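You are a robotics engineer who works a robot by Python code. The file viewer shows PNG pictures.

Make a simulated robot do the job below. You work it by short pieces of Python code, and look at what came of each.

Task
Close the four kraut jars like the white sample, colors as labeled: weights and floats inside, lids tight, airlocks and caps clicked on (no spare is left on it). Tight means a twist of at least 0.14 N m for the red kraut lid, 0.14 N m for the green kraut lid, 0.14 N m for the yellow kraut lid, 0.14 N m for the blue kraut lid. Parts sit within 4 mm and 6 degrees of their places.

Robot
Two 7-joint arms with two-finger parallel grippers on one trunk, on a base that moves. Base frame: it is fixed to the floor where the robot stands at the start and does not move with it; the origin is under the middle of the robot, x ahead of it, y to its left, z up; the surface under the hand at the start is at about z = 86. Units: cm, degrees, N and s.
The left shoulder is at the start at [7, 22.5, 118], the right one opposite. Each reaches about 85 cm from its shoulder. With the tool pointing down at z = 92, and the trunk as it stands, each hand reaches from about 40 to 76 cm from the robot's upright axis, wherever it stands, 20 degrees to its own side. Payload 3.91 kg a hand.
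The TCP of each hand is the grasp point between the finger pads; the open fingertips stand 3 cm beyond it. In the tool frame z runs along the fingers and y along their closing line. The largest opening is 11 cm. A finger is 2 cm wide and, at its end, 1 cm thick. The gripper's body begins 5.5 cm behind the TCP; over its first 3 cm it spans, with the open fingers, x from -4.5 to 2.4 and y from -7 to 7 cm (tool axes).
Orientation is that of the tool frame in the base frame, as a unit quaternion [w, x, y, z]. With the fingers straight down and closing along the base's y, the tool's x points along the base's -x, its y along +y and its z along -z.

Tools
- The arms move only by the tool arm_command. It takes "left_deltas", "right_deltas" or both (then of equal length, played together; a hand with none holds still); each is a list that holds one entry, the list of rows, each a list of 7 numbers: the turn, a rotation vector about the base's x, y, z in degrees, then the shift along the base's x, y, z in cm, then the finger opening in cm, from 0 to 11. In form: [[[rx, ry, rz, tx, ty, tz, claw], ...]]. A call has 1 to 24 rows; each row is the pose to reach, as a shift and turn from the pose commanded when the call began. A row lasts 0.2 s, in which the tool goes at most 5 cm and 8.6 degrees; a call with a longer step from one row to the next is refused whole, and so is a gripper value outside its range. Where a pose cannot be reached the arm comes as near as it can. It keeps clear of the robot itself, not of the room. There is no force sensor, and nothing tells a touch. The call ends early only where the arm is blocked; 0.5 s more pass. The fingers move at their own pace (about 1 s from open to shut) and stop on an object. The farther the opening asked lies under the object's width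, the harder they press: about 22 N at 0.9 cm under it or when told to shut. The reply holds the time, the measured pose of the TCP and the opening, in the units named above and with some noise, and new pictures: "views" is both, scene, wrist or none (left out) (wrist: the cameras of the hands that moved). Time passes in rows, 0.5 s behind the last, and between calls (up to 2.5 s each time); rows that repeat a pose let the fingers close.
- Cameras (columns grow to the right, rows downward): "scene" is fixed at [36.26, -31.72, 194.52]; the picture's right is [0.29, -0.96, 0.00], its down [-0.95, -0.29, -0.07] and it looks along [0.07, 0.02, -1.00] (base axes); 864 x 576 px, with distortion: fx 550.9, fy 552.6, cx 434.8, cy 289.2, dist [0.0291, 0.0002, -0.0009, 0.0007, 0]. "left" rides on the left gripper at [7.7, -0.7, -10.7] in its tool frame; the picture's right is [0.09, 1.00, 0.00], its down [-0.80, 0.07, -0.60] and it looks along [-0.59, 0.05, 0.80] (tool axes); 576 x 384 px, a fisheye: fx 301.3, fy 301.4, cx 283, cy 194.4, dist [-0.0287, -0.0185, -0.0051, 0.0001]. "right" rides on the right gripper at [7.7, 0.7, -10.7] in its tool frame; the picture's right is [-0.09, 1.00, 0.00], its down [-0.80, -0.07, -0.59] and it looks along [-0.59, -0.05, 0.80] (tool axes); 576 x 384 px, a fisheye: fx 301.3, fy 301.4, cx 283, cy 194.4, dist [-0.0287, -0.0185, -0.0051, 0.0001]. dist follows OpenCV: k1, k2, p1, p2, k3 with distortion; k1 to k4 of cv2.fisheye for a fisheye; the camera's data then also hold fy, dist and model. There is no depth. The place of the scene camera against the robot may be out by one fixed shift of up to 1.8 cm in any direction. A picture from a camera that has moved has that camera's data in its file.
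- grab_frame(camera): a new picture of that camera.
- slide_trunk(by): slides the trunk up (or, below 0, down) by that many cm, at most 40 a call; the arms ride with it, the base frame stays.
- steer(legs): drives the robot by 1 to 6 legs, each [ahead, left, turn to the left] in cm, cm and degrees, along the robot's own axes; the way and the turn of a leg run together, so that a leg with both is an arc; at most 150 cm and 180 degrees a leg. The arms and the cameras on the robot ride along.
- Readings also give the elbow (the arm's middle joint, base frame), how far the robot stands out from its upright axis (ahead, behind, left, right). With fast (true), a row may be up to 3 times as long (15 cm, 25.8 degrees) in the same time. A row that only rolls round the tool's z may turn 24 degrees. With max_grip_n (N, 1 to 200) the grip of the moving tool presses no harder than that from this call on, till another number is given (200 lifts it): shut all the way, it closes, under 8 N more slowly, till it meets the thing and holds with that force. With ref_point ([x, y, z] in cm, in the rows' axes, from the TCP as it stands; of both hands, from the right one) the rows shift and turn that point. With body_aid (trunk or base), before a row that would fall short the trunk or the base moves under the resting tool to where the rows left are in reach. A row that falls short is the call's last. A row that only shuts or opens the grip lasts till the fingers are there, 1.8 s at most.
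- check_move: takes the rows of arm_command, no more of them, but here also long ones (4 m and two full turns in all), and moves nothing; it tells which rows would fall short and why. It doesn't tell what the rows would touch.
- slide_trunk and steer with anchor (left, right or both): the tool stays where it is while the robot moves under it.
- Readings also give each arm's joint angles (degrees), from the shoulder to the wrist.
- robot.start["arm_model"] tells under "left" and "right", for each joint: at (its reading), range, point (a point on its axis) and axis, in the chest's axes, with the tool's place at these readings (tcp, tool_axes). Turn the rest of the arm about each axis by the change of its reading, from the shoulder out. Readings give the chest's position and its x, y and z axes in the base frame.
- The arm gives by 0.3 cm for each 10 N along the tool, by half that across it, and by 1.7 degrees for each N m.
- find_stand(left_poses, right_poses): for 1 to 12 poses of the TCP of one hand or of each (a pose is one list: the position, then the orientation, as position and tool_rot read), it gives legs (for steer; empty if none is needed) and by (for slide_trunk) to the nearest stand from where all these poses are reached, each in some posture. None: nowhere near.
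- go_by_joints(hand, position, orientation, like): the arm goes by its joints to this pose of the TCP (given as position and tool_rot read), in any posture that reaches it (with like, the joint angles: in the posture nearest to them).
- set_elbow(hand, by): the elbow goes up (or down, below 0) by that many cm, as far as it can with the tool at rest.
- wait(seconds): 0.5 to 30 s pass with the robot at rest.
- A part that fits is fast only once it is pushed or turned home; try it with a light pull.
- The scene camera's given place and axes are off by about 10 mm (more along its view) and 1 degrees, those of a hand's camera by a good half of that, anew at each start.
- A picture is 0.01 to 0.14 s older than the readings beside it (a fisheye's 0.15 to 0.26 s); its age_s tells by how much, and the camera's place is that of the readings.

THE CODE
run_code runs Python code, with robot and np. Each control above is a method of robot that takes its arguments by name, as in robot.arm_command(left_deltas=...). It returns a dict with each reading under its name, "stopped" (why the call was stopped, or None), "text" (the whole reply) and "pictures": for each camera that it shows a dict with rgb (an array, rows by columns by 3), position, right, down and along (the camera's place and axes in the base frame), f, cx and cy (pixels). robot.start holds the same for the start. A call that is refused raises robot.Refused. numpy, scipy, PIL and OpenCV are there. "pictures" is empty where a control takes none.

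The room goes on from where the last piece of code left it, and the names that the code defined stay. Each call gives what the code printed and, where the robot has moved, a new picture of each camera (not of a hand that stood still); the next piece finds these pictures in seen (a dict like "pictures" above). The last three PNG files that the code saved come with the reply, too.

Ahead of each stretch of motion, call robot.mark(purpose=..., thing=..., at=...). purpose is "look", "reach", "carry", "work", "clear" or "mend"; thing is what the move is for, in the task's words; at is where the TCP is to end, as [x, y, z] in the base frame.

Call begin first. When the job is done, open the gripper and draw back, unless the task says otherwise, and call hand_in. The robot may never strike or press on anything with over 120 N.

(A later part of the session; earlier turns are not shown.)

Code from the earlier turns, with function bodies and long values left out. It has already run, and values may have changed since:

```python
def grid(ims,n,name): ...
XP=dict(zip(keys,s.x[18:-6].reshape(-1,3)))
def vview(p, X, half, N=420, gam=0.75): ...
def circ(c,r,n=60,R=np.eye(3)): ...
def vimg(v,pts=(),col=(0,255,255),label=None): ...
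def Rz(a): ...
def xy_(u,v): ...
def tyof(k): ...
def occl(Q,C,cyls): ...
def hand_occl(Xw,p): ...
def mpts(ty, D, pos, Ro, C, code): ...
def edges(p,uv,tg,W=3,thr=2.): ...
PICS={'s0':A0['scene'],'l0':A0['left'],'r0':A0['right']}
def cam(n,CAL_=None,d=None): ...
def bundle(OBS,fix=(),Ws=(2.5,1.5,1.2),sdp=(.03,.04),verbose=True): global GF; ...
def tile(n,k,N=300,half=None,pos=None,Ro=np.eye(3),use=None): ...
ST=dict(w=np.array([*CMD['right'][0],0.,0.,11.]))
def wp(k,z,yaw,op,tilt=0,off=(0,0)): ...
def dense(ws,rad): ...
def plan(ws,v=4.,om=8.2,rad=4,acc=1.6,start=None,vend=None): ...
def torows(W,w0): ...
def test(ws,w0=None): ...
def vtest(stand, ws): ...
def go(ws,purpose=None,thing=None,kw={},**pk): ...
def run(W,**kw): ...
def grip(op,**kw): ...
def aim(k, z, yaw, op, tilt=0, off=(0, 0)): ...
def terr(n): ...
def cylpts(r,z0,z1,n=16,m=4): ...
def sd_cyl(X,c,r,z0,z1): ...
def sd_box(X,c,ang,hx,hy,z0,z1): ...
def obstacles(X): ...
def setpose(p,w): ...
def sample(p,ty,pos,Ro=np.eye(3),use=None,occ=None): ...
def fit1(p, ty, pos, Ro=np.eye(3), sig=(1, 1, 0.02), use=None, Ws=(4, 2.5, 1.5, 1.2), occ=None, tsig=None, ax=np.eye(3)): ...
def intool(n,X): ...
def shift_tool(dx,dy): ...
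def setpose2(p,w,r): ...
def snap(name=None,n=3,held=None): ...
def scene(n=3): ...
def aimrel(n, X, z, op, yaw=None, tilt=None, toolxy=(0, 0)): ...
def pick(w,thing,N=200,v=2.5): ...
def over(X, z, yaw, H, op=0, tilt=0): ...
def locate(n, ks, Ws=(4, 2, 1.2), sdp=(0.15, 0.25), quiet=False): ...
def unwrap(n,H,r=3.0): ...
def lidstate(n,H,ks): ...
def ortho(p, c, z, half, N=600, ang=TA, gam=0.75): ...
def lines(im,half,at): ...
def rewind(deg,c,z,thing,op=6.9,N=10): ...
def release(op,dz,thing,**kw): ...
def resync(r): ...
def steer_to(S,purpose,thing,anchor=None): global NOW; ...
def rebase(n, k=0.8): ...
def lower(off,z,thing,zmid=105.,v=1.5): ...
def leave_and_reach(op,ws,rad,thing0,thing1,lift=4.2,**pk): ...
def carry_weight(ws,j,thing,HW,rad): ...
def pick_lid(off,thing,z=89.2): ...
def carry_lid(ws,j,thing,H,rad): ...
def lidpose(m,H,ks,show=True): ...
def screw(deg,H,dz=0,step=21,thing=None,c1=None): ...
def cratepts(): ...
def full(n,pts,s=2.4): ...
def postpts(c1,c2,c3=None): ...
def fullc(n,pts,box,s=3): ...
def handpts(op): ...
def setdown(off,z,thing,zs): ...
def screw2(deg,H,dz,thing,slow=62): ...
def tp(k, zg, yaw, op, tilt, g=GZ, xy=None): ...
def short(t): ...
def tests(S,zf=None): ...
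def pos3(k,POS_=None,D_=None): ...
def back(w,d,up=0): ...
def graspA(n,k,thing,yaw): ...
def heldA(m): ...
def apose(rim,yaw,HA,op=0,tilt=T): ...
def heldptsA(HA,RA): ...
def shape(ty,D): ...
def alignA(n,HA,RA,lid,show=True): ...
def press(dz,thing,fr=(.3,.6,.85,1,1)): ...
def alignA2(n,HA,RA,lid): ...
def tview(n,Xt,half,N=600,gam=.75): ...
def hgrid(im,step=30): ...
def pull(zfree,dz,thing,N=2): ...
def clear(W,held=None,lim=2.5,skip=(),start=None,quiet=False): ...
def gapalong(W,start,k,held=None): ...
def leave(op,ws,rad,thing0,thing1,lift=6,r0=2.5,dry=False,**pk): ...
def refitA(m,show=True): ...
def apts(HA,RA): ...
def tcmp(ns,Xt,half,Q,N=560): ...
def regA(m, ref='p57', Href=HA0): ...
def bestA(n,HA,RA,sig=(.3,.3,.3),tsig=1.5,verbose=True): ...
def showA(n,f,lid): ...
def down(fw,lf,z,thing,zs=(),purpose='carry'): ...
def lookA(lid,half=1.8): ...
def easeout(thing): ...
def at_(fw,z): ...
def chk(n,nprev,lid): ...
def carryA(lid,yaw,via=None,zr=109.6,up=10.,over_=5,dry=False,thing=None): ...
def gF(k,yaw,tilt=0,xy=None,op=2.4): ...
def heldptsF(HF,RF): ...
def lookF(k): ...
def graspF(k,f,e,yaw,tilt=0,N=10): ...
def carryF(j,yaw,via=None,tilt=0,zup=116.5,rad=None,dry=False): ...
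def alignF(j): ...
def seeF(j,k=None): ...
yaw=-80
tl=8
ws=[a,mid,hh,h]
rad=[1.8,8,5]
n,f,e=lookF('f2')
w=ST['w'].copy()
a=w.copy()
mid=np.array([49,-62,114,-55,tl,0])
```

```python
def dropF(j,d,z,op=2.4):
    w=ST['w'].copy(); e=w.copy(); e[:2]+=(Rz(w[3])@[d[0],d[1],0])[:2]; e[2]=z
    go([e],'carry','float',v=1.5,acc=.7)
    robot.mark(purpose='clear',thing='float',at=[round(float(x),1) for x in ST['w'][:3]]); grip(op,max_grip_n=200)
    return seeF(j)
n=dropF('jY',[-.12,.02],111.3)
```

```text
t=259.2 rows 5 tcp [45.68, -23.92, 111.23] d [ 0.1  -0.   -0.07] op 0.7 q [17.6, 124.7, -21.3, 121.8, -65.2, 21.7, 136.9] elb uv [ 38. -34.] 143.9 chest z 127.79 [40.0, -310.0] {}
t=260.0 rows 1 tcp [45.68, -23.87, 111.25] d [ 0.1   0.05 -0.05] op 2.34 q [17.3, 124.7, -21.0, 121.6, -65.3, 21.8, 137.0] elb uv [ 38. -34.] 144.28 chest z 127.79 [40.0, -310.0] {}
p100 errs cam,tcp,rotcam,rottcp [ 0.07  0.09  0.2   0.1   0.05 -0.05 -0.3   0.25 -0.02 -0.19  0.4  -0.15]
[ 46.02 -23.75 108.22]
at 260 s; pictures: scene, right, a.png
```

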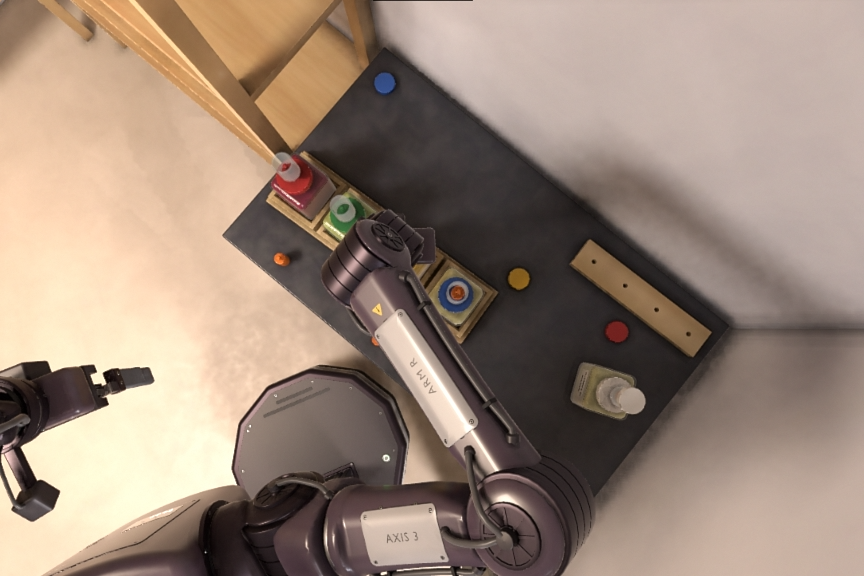

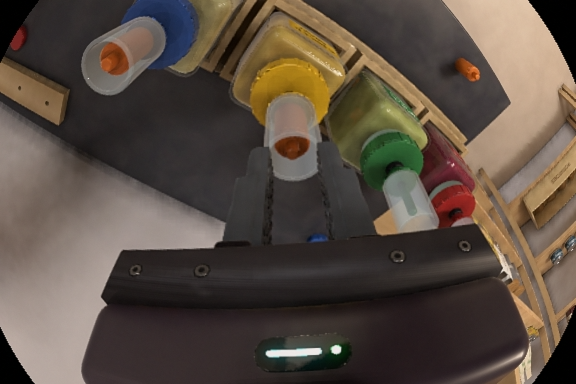

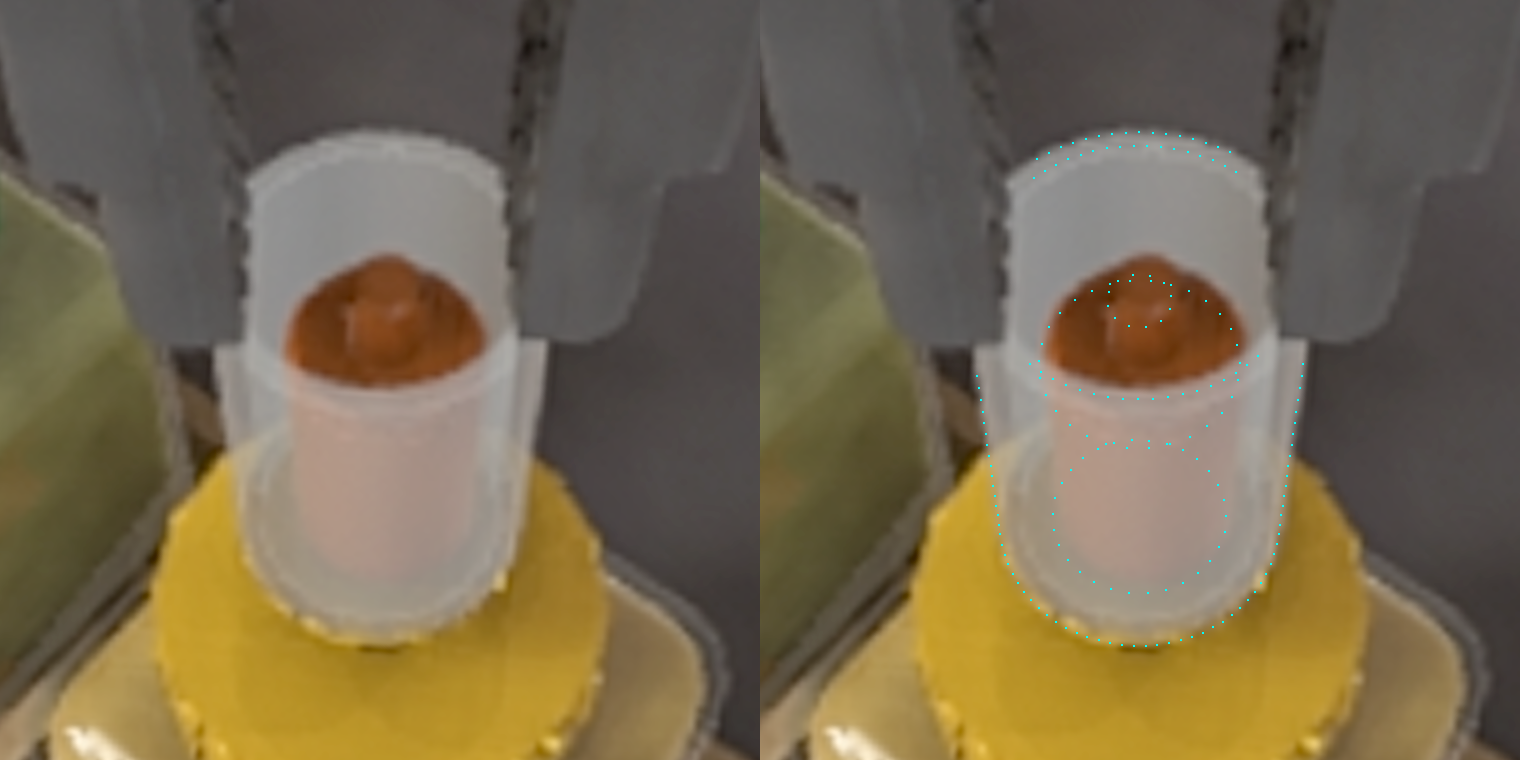

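```python
def sideF(k,j,dz=0.,N=620):
    p=cam(k)
    fl=fit1(p,'lid',pos3('lid'+j[1]+'@'),sig=(.3,.3,.1),occ=[(pos3('a'+j[1]+'@'),np.eye(3),[(1.8,-5.5,0.1)])],Ws=(4,2,1.2))
    fa=fit1(p,'a',np.r_[fl['pos'][:2],fl['pos'][2]+8.62],sig=(.15,.15,.05),Ws=(2.5,1.5,1.2)); c=fa['pos']; b=c-[0,0,5-dz]
    Q=np.vstack([circ(b,1.04,30),circ(b+[0,0,3.34],1.04,30),circ(b+[0,0,4.43],.32,12)])
    return vimg(vview(p,c+[0,0,-2.5],4,N),[Q,fa['X']],label=k+' '+j)
ims=[sideF('p100','jB',.3),sideF('p99','jB',.3),sideF('p100','jY',.3)]
print([ (k,round(float(np.linalg.norm(cam(k)['position']-np.r_[XP['scap'][:2],103])),1)) for k in PICS if PICS[k]['cam']=='right' and np.linalg.norm(cam(k)['position']-np.r_[XP['scap'][:2],103])<32])
grid(ims,3,'a.png')
```

```text
[('p3', 23.6), ('p5', 23.4), ('p8', 13.3), ('p10', 13.1), ('p38', 20.1), ('p39', 19.9), ('p47', 30.2), ('p48', 28.9), ('p49', 21.5), ('p50', 21.1), ('p56', 8.4), ('p57', 9.3), ('p64', 18.2), ('p65', 18.3), ('p73', 10.3), ('p74', 11.0), ('p75', 10.7), ('p84', 12.5), ('p85', 12.8), ('p86', 12.6), ('p87', 31.9), ('p88', 31.6), ('p89', 31.3), ('p90', 31.2), ('p91', 31.5), ('p92', 16.1), ('p93', 15.7), ('p97', 6.6), ('p98', 6.1)]
at 260 s; pictures: a.png
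```

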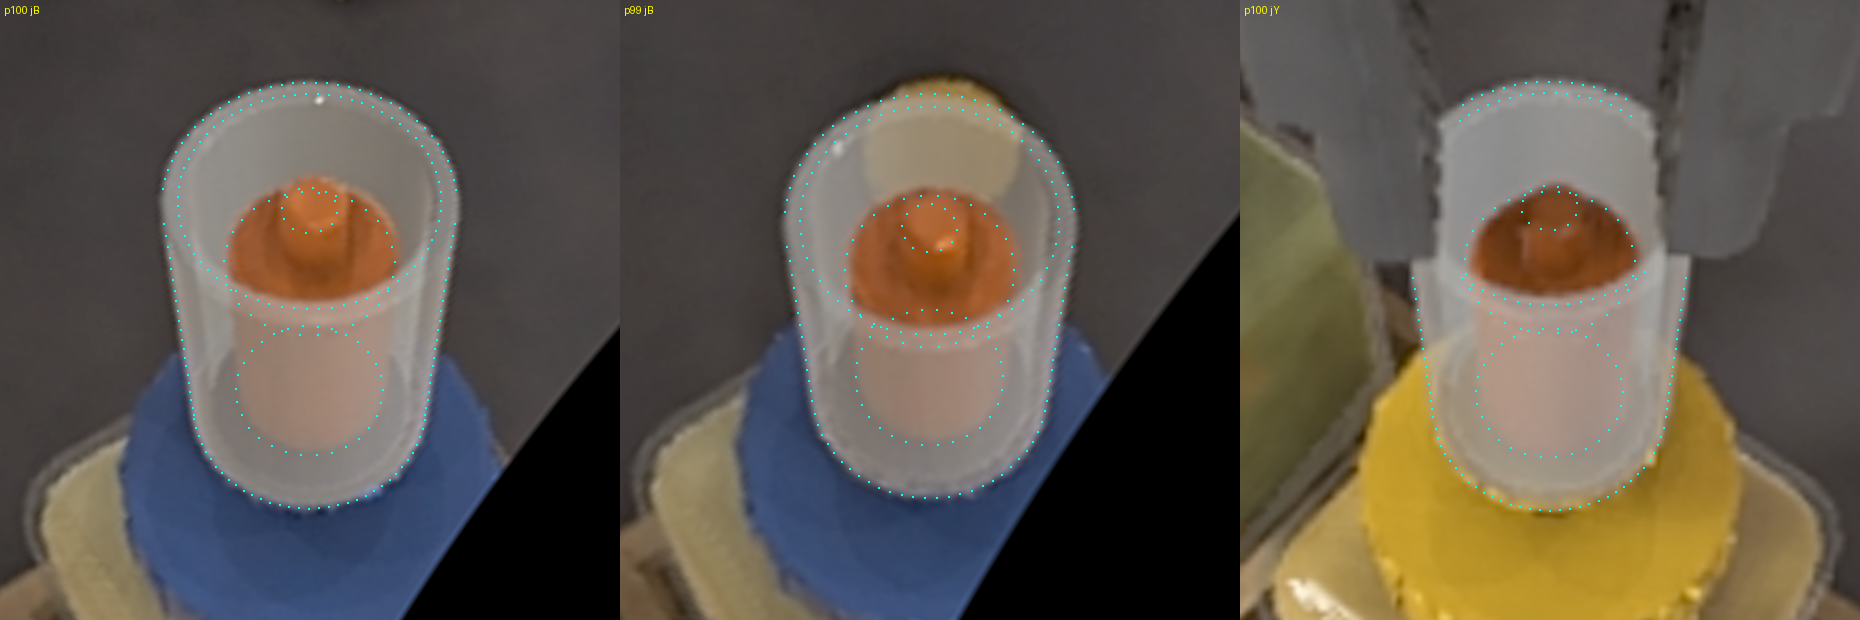

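```python
w=ST['w'].copy(); a=w.copy(); a[2]+=2.2
for yaw in(50,65,35):
    g=gF('f3',yaw); h=g.copy(); h[2]+=2.6
    m1=np.array([37.5,-22.5,112.5,(yaw+20)/2+5,2,2.4]); m2=np.array([31.5,-23,100,yaw,0,2.4])
    ws=[a,m1,m2,h]; rad=[1.6,4,3]; W=plan(ws,rad=rad,vend=.3); print(yaw); clear(W,lim=3); print(test(list(W)+[g]))
print(robot.check_move(right_deltas=[torows([a,g],w)])['text'])
```

```text
50
rows 13 clearances {'finger-jY': (0.0, 0.0), 'finger-f3': (2.0, 13.0)}
every row is in reach
65
rows 14 clearances {'finger-jY': (0.0, 0.0), 'finger-f3': (2.0, 14.0)}
every row is in reach
35
rows 13 clearances {'finger-jY': (0.0, 0.0), 'finger-f3': (2.0, 13.0)}
every row is in reach
every row is in reach
at 260 s; pictures: scene
```

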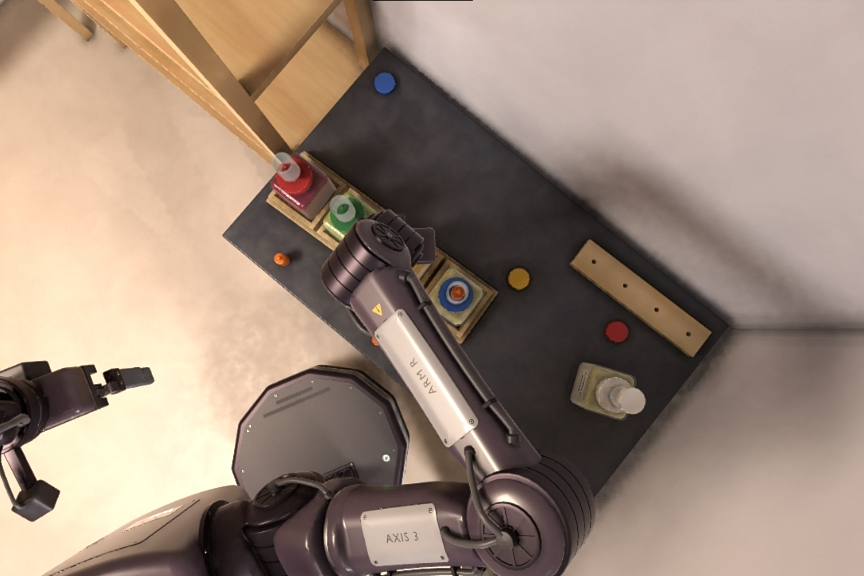

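```python
yaw=45; tl=0; g=gF('f3',yaw); h=g.copy(); h[2]+=2.6
m1=np.array([37.5,-22.5,112,36,2,2.4]); m2=np.array([31.3,-23.1,100.5,yaw,0,2.4])
ws=[a,m1,m2,h]; rad=[1.6,5,4]; W=plan(ws,rad=rad,vend=.3); clear(W,lim=4); t_=test(list(W)+[g]); print(t_,gapalong(W,w,'jY'))
if t_.startswith('every'): go(ws,'reach','float',rad=rad,vend=.3); n,f,e=lookF('f3')
```

```text
rows 13 clearances {'finger-jY': (0.0, 0.0), 'finger-f3': (2.0, 13.0)}
every row is in reach [0.0, 0.8, 2.1, 2.1, 4.6, 6.5, 5.9, 6.3, 7.1, 7.2, 6.4, 5.8, 5.4, 5.3]
t=262.9 rows 13 tcp [30.85, -23.13, 95.31] d [ 0.17  0.06 -0.09] op 2.39 q [10.8, 112.1, -39.8, 140.9, -55.6, -6.2, 124.2] elb uv [ 42. -33.] 137.98 chest z 127.83 [50.0, -300.0] {}
p101 errs cam,tcp,rotcam,rottcp [ 0.25 -0.06  0.04  0.17  0.06 -0.09 -0.25  0.06 -0.22 -0.19  0.17 -0.23]
fit [ 30.78 -23.22  86.05] [ 30.68 -23.19] 79 0.12 err [ 0.17  0.   -0.02] in tool [0.04 0.03 9.33]
at 263 s; pictures: scene, right, a.png
```

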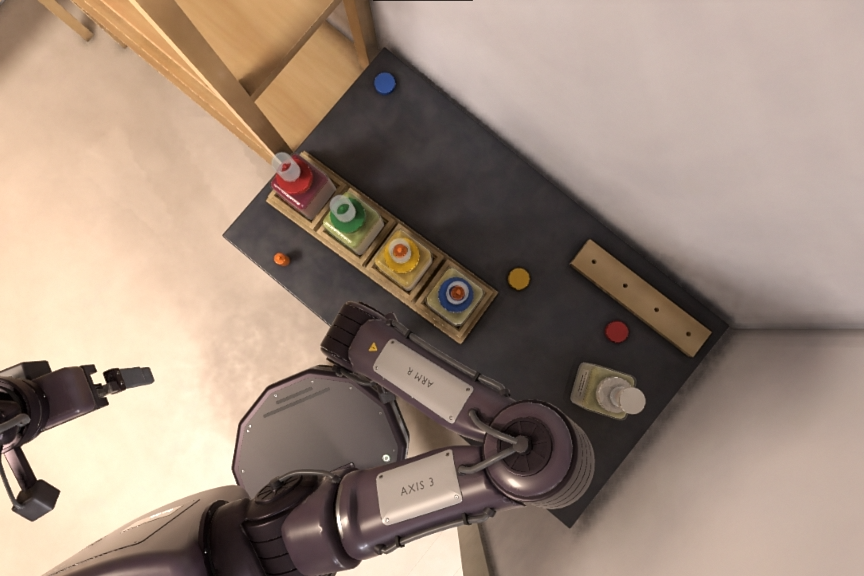

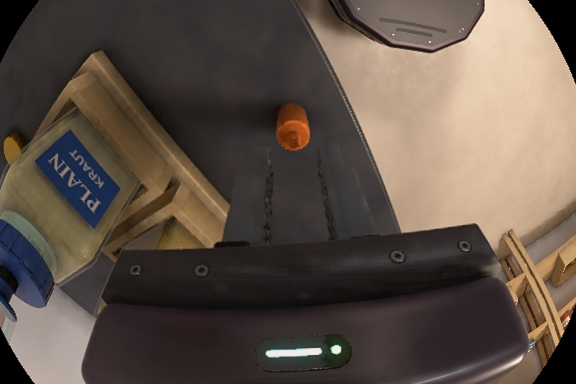

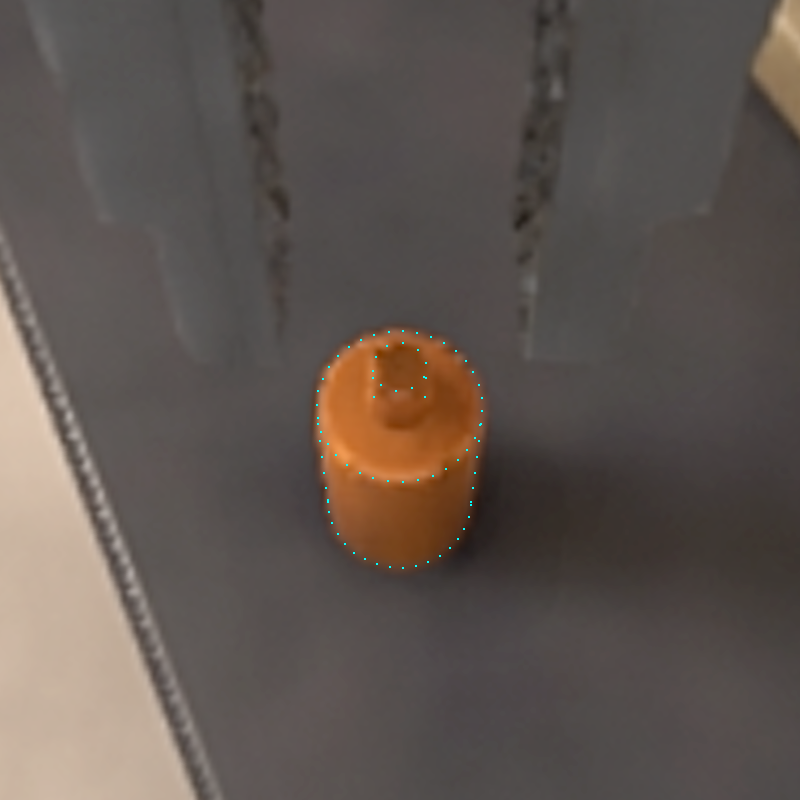

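```python
m,HF,RF=graspF('f3',f,e,yaw,tl)
w=ST['w'].copy(); a=w.copy(); a[2]=98; mid=np.array([39.5,-17,116,45,0,0])
carryF('jG',45,via=[a,mid],rad=[3.5,6,2.],dry=True)
```

```text
t=265.5 rows 5 tcp [30.8, -23.18, 92.74] d [ 0.15  0.04 -0.08] op 0.69 q [7.8, 107.8, -41.5, 138.2, -54.2, -10.9, 121.9] elb uv [ 44. -32.] 135.71 chest z 127.83 [50.0, -300.0] {}
p102 errs cam,tcp,rotcam,rottcp [ 0.14  0.05  0.02  0.15  0.04 -0.08 -0.06  0.06 -0.09 -0.11 -0.04 -0.08]
bottom in tool [-0.   -0.01  6.7 ] tilt [ 0.14 -0.01] [0.02 0.02 0.08 0.46 0.45] 43 0.21
rows 15 clearances {'held-table': (0.1, 0.0), 'held-jG': (0.5, 15.0)}
every row is in reach 15
[14.8, 14.8, 14.7, 13.7, 11.7, 9.9, 9.3, 9.7, 7.0, 4.6, 2.9, 2.7, 2.6, 1.6, 0.8, 0.5]
at 266 s; pictures: scene, right, a.png
```

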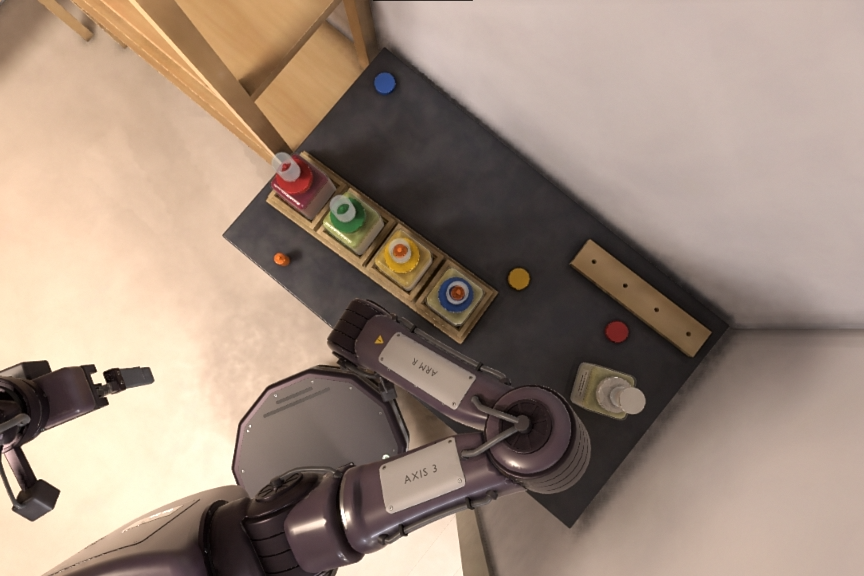

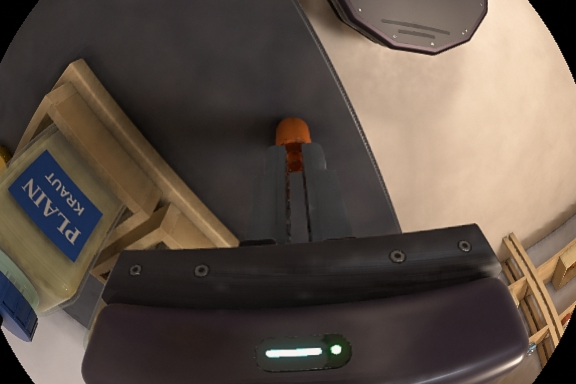

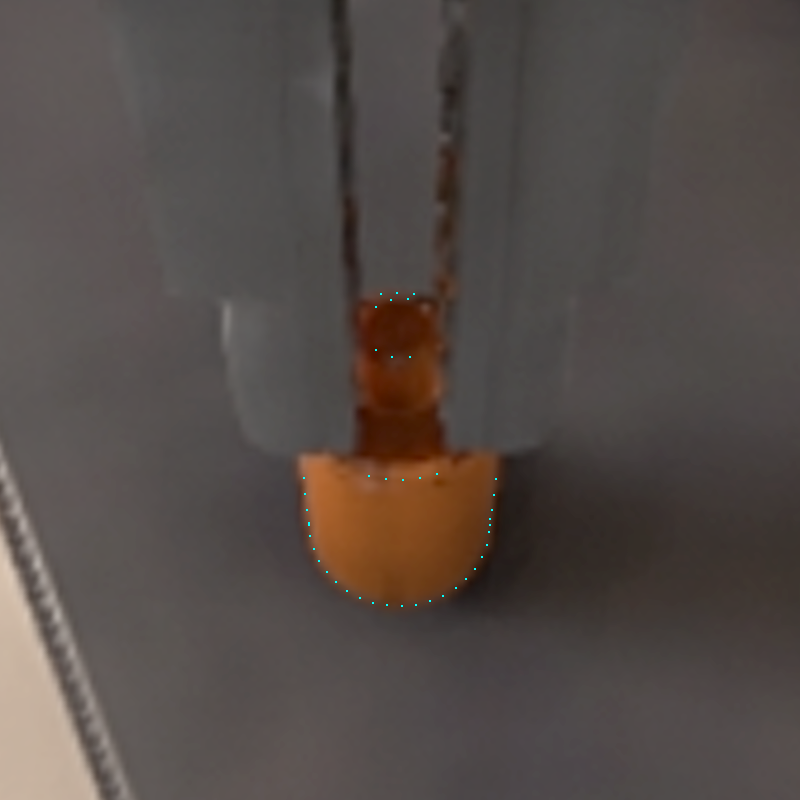

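```python
if carryF('jG',45,via=[a,mid],rad=[3.5,6,2.]): n,d1,d2=alignF('jG')
```

```text
rows 15 clearances {'held-table': (0.1, 0.0), 'held-jG': (0.5, 15.0)}
every row is in reach 15
[14.8, 14.8, 14.7, 13.7, 11.7, 9.9, 9.3, 9.7, 7.0, 4.6, 2.9, 2.7, 2.6, 1.6, 0.8, 0.5]
t=268.8 rows 15 tcp [49.98, -12.87, 115.28] d [ 0.16 -0.04 -0.12] op 0.69 q [-19.9, 137.1, 12.5, 100.7, -65.6, 39.8, 118.5] elb uv [ 40. -20.] 147.84 chest z 127.75 [60.0, -290.0] {}
p103 errs cam,tcp,rotcam,rottcp [ 0.18 -0.08  0.14  0.16 -0.04 -0.12 -0.13  0.16 -0.26 -0.15  0.06 -0.23]
float in tool [0.03 0.   6.65] was [-0.   -0.01  6.7 ] axis [-0.03 -0.22]
rim-bottom [-0.01  0.06 -0.76] by lid [-0.08  0.06 -0.8 ] rim [ 49.87 -12.88 108.  ] 99 0.16 lid [ 49.82 -12.92  99.37] 91 0.36
at 269 s; pictures: scene, right, a.png
```

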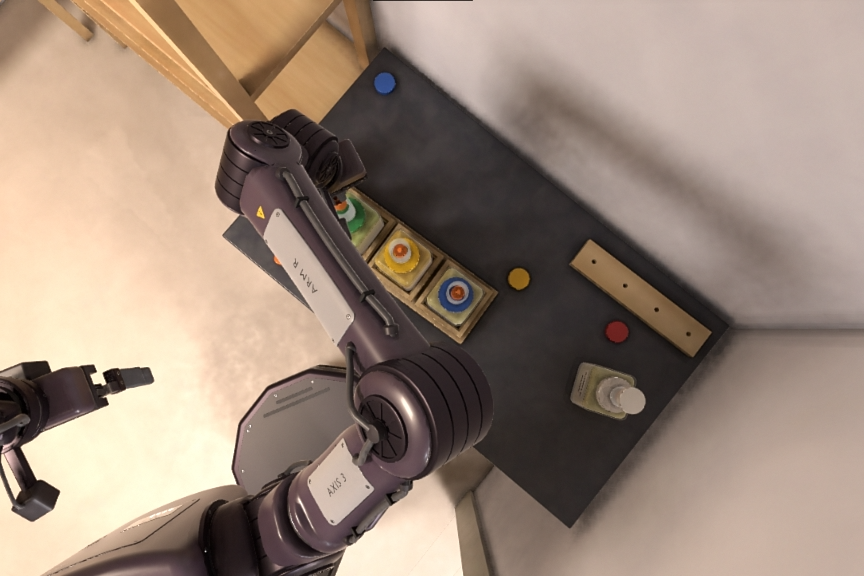

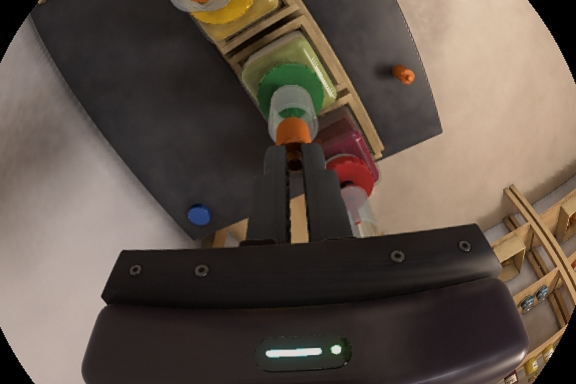

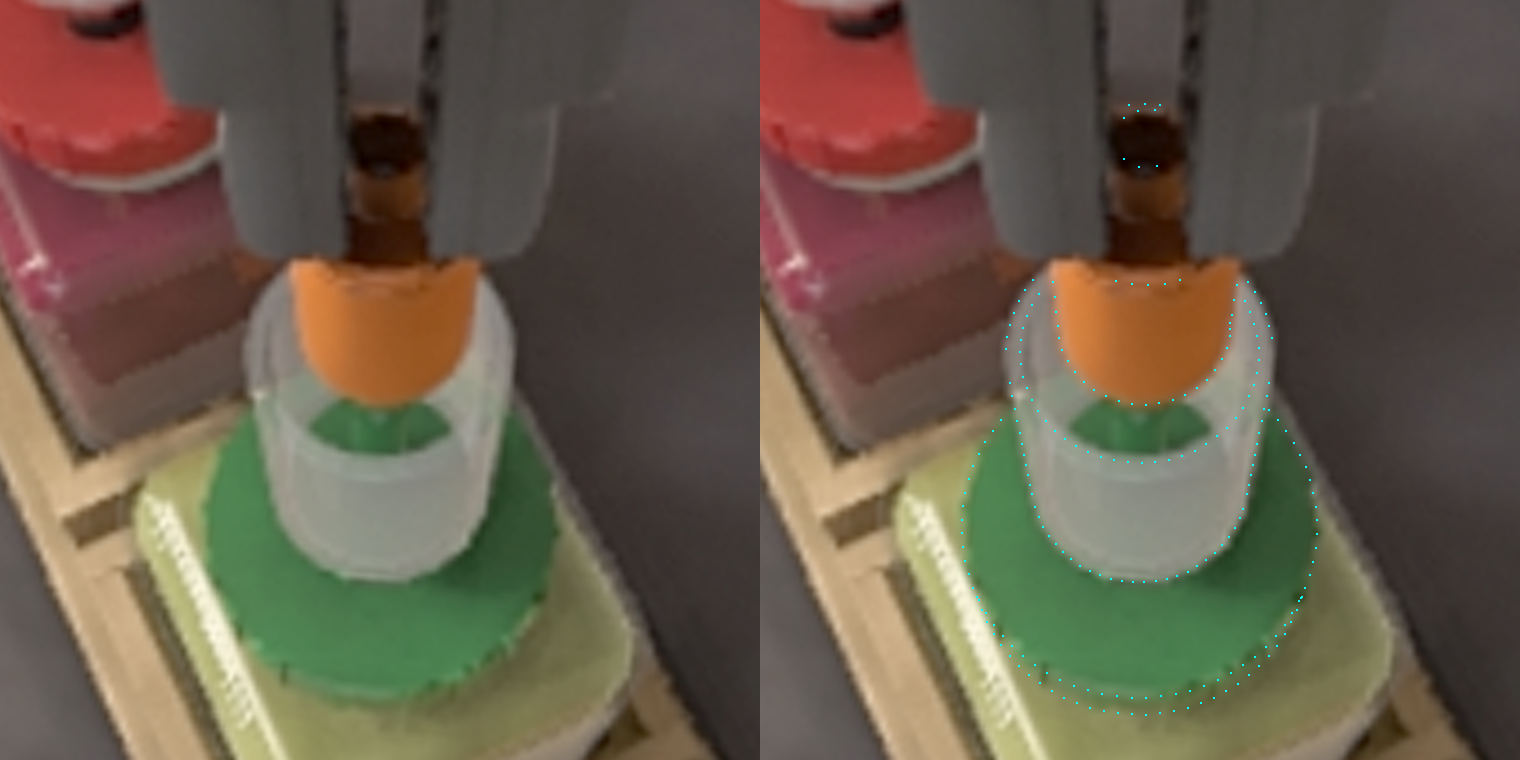

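```python
n=dropF('jG',[-.07,.08],111.2); sideF(n,'jG',.3,800).save('a.png')
```

```text
t=270.1 rows 5 tcp [49.7, -12.66, 111.19] d [-0.01  0.16 -0.01] op 0.69 q [-24.1, 134.3, 12.7, 102.8, -62.0, 34.4, 121.4] elb uv [ 41. -20.] 146.26 chest z 127.76 [50.0, -300.0] {}
t=271.1 rows 1 tcp [49.94, -12.67, 111.14] d [ 0.23  0.15 -0.06] op 2.37 q [-24.1, 134.3, 12.7, 102.7, -62.0, 34.4, 121.3] elb uv [ 41. -20.] 146.26 chest z 127.75 [50.0, -300.0] {}
p104 errs cam,tcp,rotcam,rottcp [ 0.18  0.17  0.08  0.23  0.15 -0.06 -0.13  0.12 -0.17 -0.04  0.11 -0.23]
[ 49.88 -12.81 108.11]
at 271 s; pictures: scene, right, a.png
```

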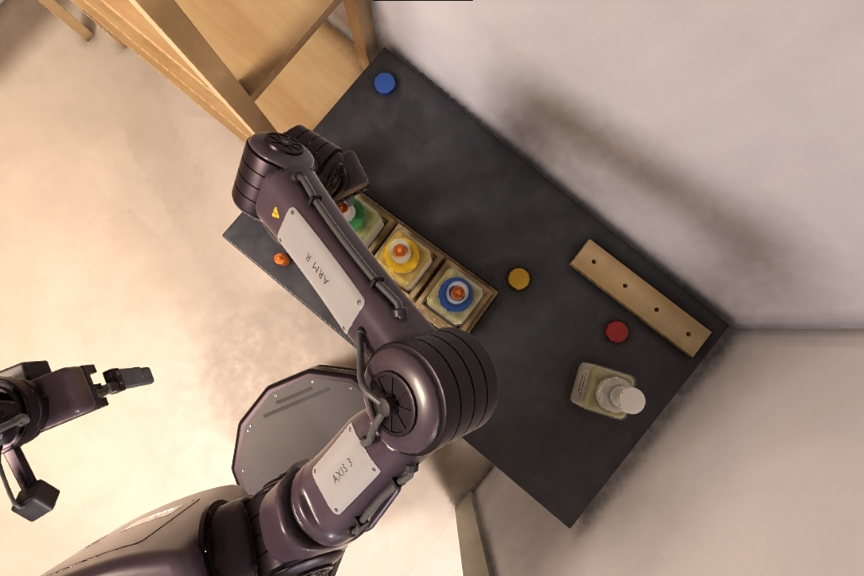

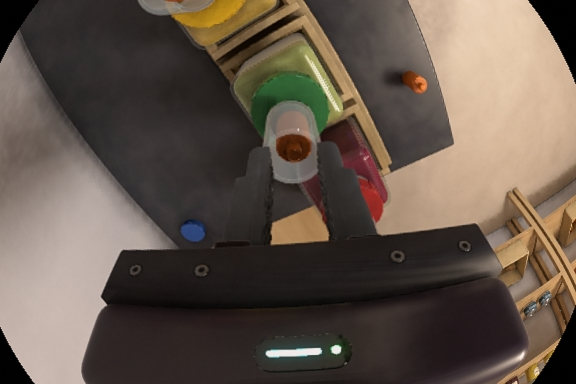

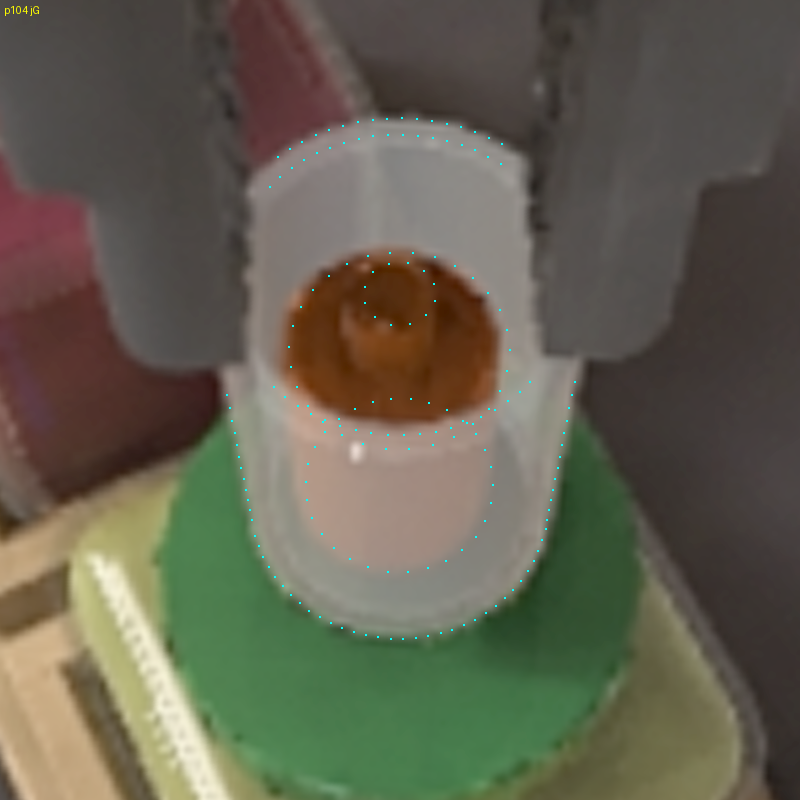

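```python
w=ST['w'].copy(); a=w.copy(); a[2]+=2.2
yaw=70; tl=0; g=gF('f4',yaw); h=g.copy(); h[2]+=2.6
m1=np.array([41.5,-3.5,112,64,0,2.4]); m2=np.array([39.8,-.9,100.5,yaw,0,2.4])
ws=[a,m1,m2,h]; rad=[1.6,5,4]; W=plan(ws,rad=rad,vend=.3); c=clear(W,lim=4); t_=test(list(W)+[g]); print(t_,gapalong(W,w,'jG'),gapalong(W,w,'jR'))
if t_.startswith('every') and min(gapalong(W,w,'jG')[2:])>1.4 and min(gapalong(W,w,'jR'))>2: go(ws,'reach','float',rad=rad,vend=.3); n,f,e=lookF('f4')
```

```text
rows 13 clearances {'finger-jG': (0.0, 0.0), 'finger-f4': (2.0, 13.0)}
every row is in reach [0.0, 0.9, 2.0, 2.2, 5.4, 8.0, 7.3, 6.9, 7.2, 7.0, 6.3, 5.5, 5.0, 4.8] [8.0, 8.1, 7.9, 7.3, 7.0, 7.6, 6.4, 5.5, 5.7, 5.9, 5.2, 4.9, 4.7, 4.5]
t=274.1 rows 13 tcp [39.91, -0.61, 95.27] d [ 0.15  0.12 -0.13] op 2.37 q [-59.6, 141.9, 35.7, 107.5, -51.1, 13.2, 122.5] elb uv [43. -8.] 138.28 chest z 127.72 [50.0, -290.0] {}
p105 errs cam,tcp,rotcam,rottcp [ 0.03  0.11 -0.07  0.15  0.12 -0.13 -0.22  0.32 -0.16 -0.2   0.28 -0.11]
fit [39.78 -0.77 86.05] [39.76 -0.73] 79 0.19 err [ 0.07  0.09 -0.08] in tool [ 0.1  -0.02  9.27]
at 274 s; pictures: scene, right, a.png
```

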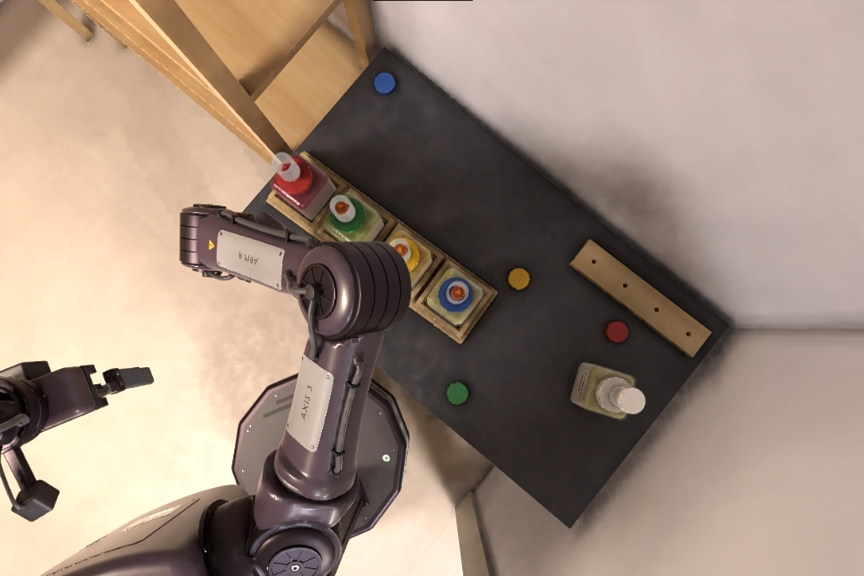

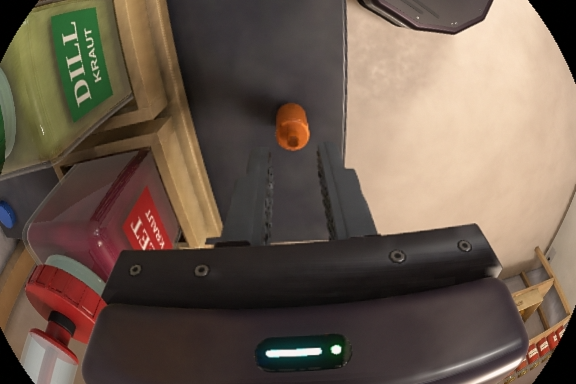

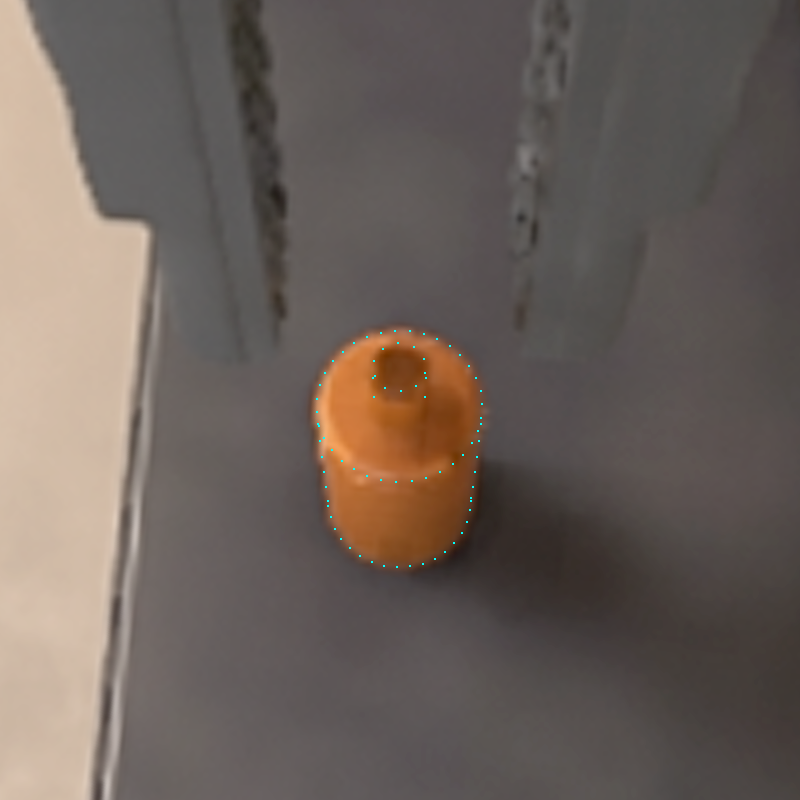

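```python
m,HF,RF=graspF('f4',f,e,yaw,tl)
w=ST['w'].copy(); a=w.copy(); a[2]=100; mid=np.array([43.5,-1.2,116.5,70,0,0])
if abs(ST['op']-.7)<.1 and np.hypot(*HF[:2])<.25 and carryF('jR',70,via=[a,mid],rad=[4,6,2.]): n,d1,d2=alignF('jR')
```

```text
t=276.7 rows 5 tcp [39.88, -0.66, 92.74] d [ 0.16  0.18 -0.14] op 0.67 q [-63.0, 142.6, 35.0, 106.2, -48.7, 10.9, 122.4] elb uv [43. -7.] 137.02 chest z 127.72 [50.0, -290.0] {}
p106 errs cam,tcp,rotcam,rottcp [ 0.1   0.02  0.05  0.16  0.18 -0.14 -0.31  0.17 -0.1  -0.13  0.19 -0.11]
bottom in tool [-0.07  0.01  6.72] tilt [-0.4  -0.03] [0.01 0.03 0.08 0.35 0.54] 38 0.16
rows 14 clearances {'held-table': (0.1, 0.0), 'held-jR': (0.5, 14.0)}
every row is in reach 14
[8.3, 8.3, 8.2, 8.0, 7.4, 7.2, 8.2, 6.7, 4.6, 3.0, 2.8, 2.7, 1.6, 0.8, 0.5]
t=279.8 rows 14 tcp [53.61, -2.05, 115.2] d [ 0.07 -0.02 -0.22] op 0.67 q [-44.6, 145.7, 35.7, 77.7, -74.7, 40.3, 91.2] elb uv [ 41. -10.] 144.33 chest z 127.62 [80.0, -260.0] {}
p107 errs cam,tcp,rotcam,rottcp [ 0.1   0.07 -0.04  0.07 -0.02 -0.22 -0.24  0.13 -0.13 -0.13  0.19 -0.11]
float in tool [-0.09 -0.03  6.79] was [-0.07  0.01  6.72] axis [-0.01  0.37]
rim-bottom [-0.11  0.06 -0.54] by lid [-0.1   0.07 -0.58] rim [ 53.56  -2.04 107.99] 99 0.23 lid [53.55 -2.02 99.35] 91 0.42
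at 280 s; pictures: scene, right, a.png
```

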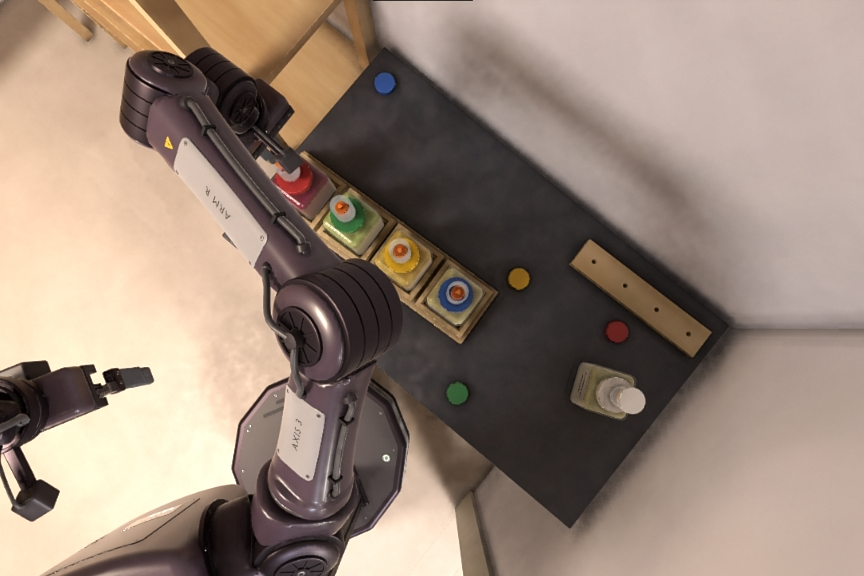

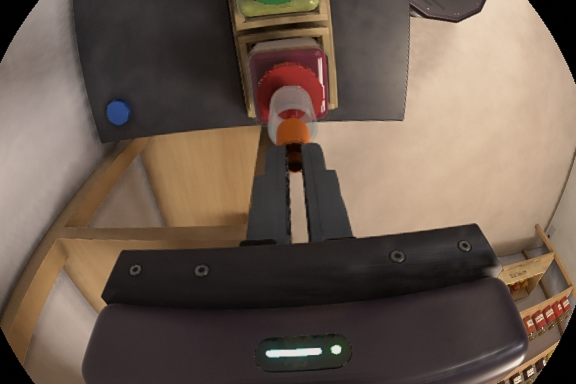

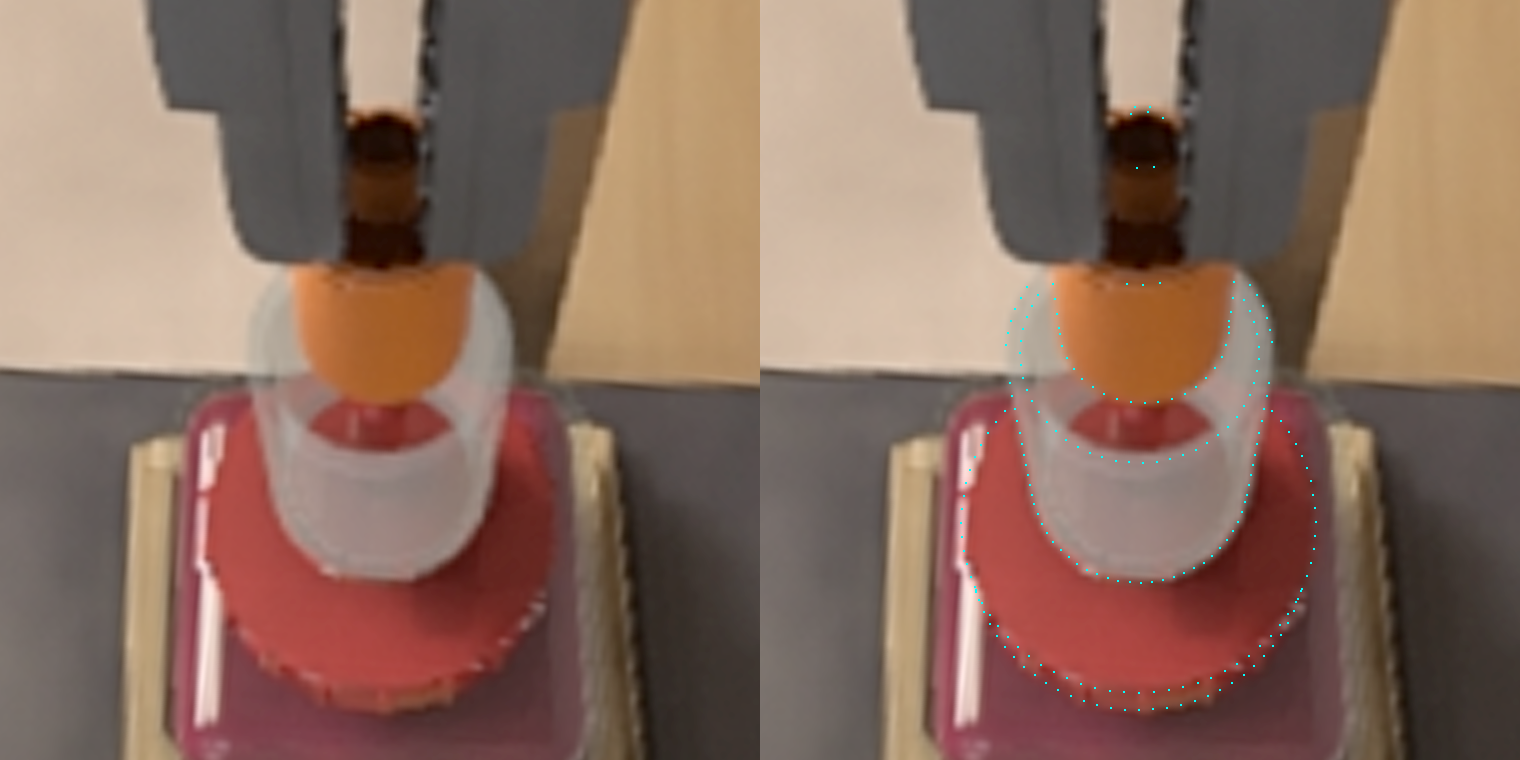

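```python
n=dropF('jR',[-.1,.03],111.25); sideF(n,'jR',.3,800).save('a.png')
```

```text
t=281.1 rows 5 tcp [53.65, -2.01, 110.99] d [ 0.17  0.11 -0.26] op 0.67 q [-48.4, 143.6, 36.2, 80.3, -70.3, 36.1, 94.5] elb uv [ 42. -10.] 142.81 chest z 127.62 [80.0, -270.0] {}
t=281.8 rows 1 tcp [53.68, -2.0, 111.0] d [ 0.2   0.12 -0.25] op 2.33 q [-48.4, 143.6, 36.2, 80.1, -70.3, 36.2, 94.4] elb uv [ 41. -10.] 142.81 chest z 127.62 [80.0, -270.0] {}
p108 errs cam,tcp,rotcam,rottcp [ 0.2   0.01  0.02  0.2   0.12 -0.25 -0.17  0.12 -0.15 -0.13  0.19 -0.11]
[ 53.62  -1.96 107.88]
at 282 s; pictures: scene, right, a.png
```

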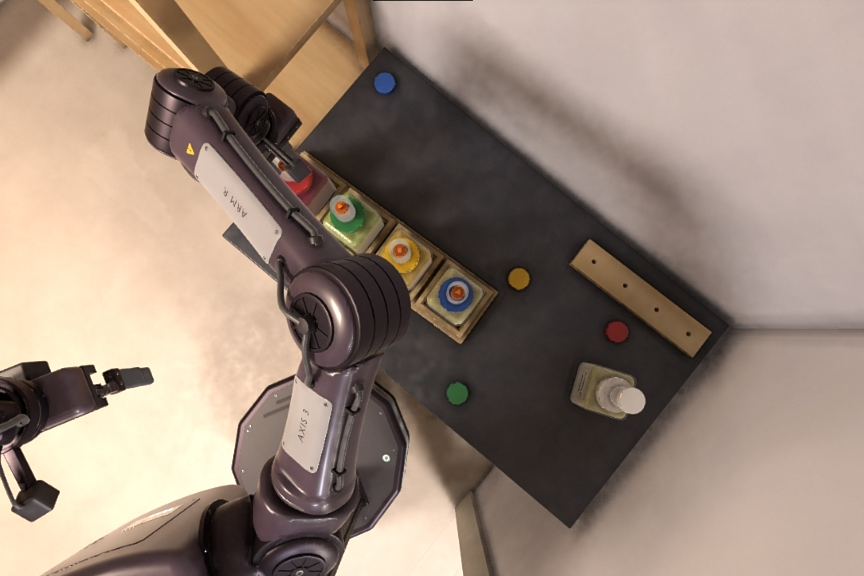

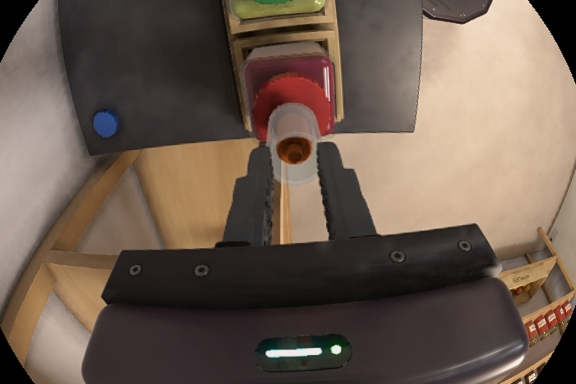

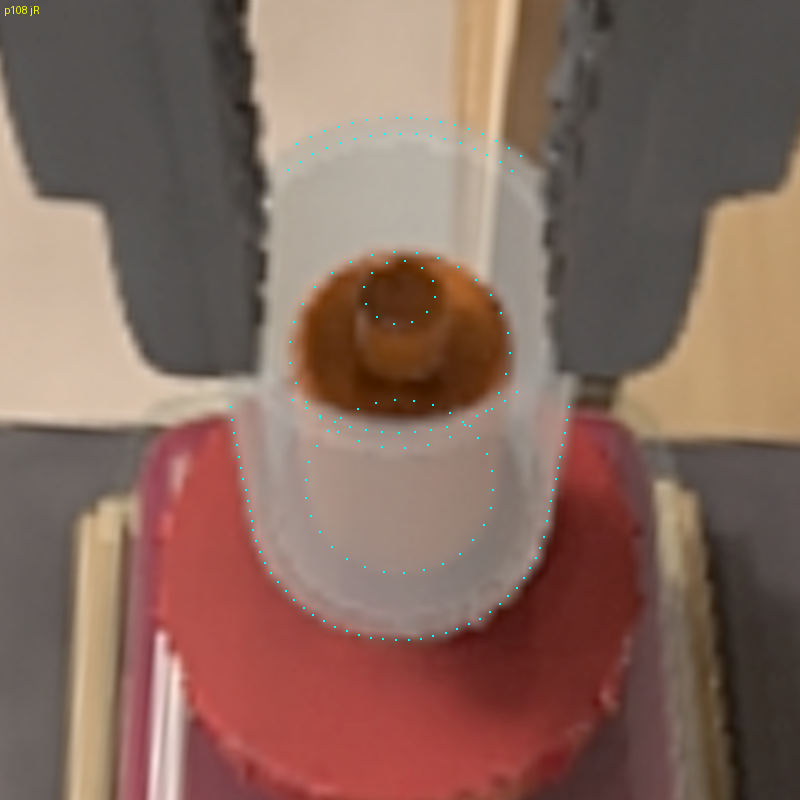

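```python
ZC=89.22
def gC(k,yaw,tilt=0,xy=None,op=5.6): return tp(k,ZC-2.55,yaw,op,tilt,g=2.55,xy=xy)
w=ST['w'].copy(); a=w.copy(); a[2]+=2.2
for yaw in(20,0,-20,40):
    g=gC('capY',yaw); h=g.copy(); h[2]+=3
    m1=np.array([57,-30,112.5,(yaw+70)/2-10,0,5.6]); m2=np.array([50.5,-45.5,102,yaw,0,5.6])
    ws=[a,m1,m2,h]; rad=[1.6,8,5]; W=plan(ws,rad=rad,vend=.3); print(yaw,g); clear(list(W)+[g],lim=4,skip=('table',)); print(test(list(W)+[g]))
```

```text
20 [ 50.04 -45.69  89.22  20.     0.     5.6 ]
rows 21 clearances {'finger-jR': (0.1, 0.0), 'finger-jG': (1.9, 4.7), 'finger-jB': (3.2, 18.0), 'finger-crate': (0.9, 20.3), 'body-jB': (1.5, 21.0), 'finger-capY': (0.7, 20.7), 'body-crate': (3.7, 21.0)}
every row is in reach
0 [ 50.04 -45.69  89.22   0.     0.     5.6 ]
rows 21 clearances {'finger-jR': (0.1, 0.0), 'finger-jG': (2.0, 4.7), 'finger-crate': (2.1, 21.0), 'body-jB': (2.5, 21.0), 'finger-capY': (0.7, 20.7), 'body-crate': (3.7, 21.0)}
every row is in reach
-20 [ 50.04 -45.69  89.22 -20.     0.     5.6 ]
rows 21 clearances {'finger-jR': (0.1, 0.0), 'finger-jG': (2.0, 4.7), 'finger-crate': (3.5, 18.0), 'finger-capY': (0.7, 20.7), 'camera-jB': (2.8, 21.0)}
every row is in reach
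40 [ 50.04 -45.69  89.22  40.     0.     5.6 ]
rows 21 clearances {'finger-jR': (0.1, 0.0), 'finger-jG': (1.9, 4.7), 'finger-jB': (3.2, 18.0), 'finger-crate': (0.4, 20.3), 'body-jB': (2.0, 21.0), 'finger-capY': (0.7, 20.7), 'body-crate': (3.7, 21.0)}
every row is in reach
at 282 s; pictures: scene
```

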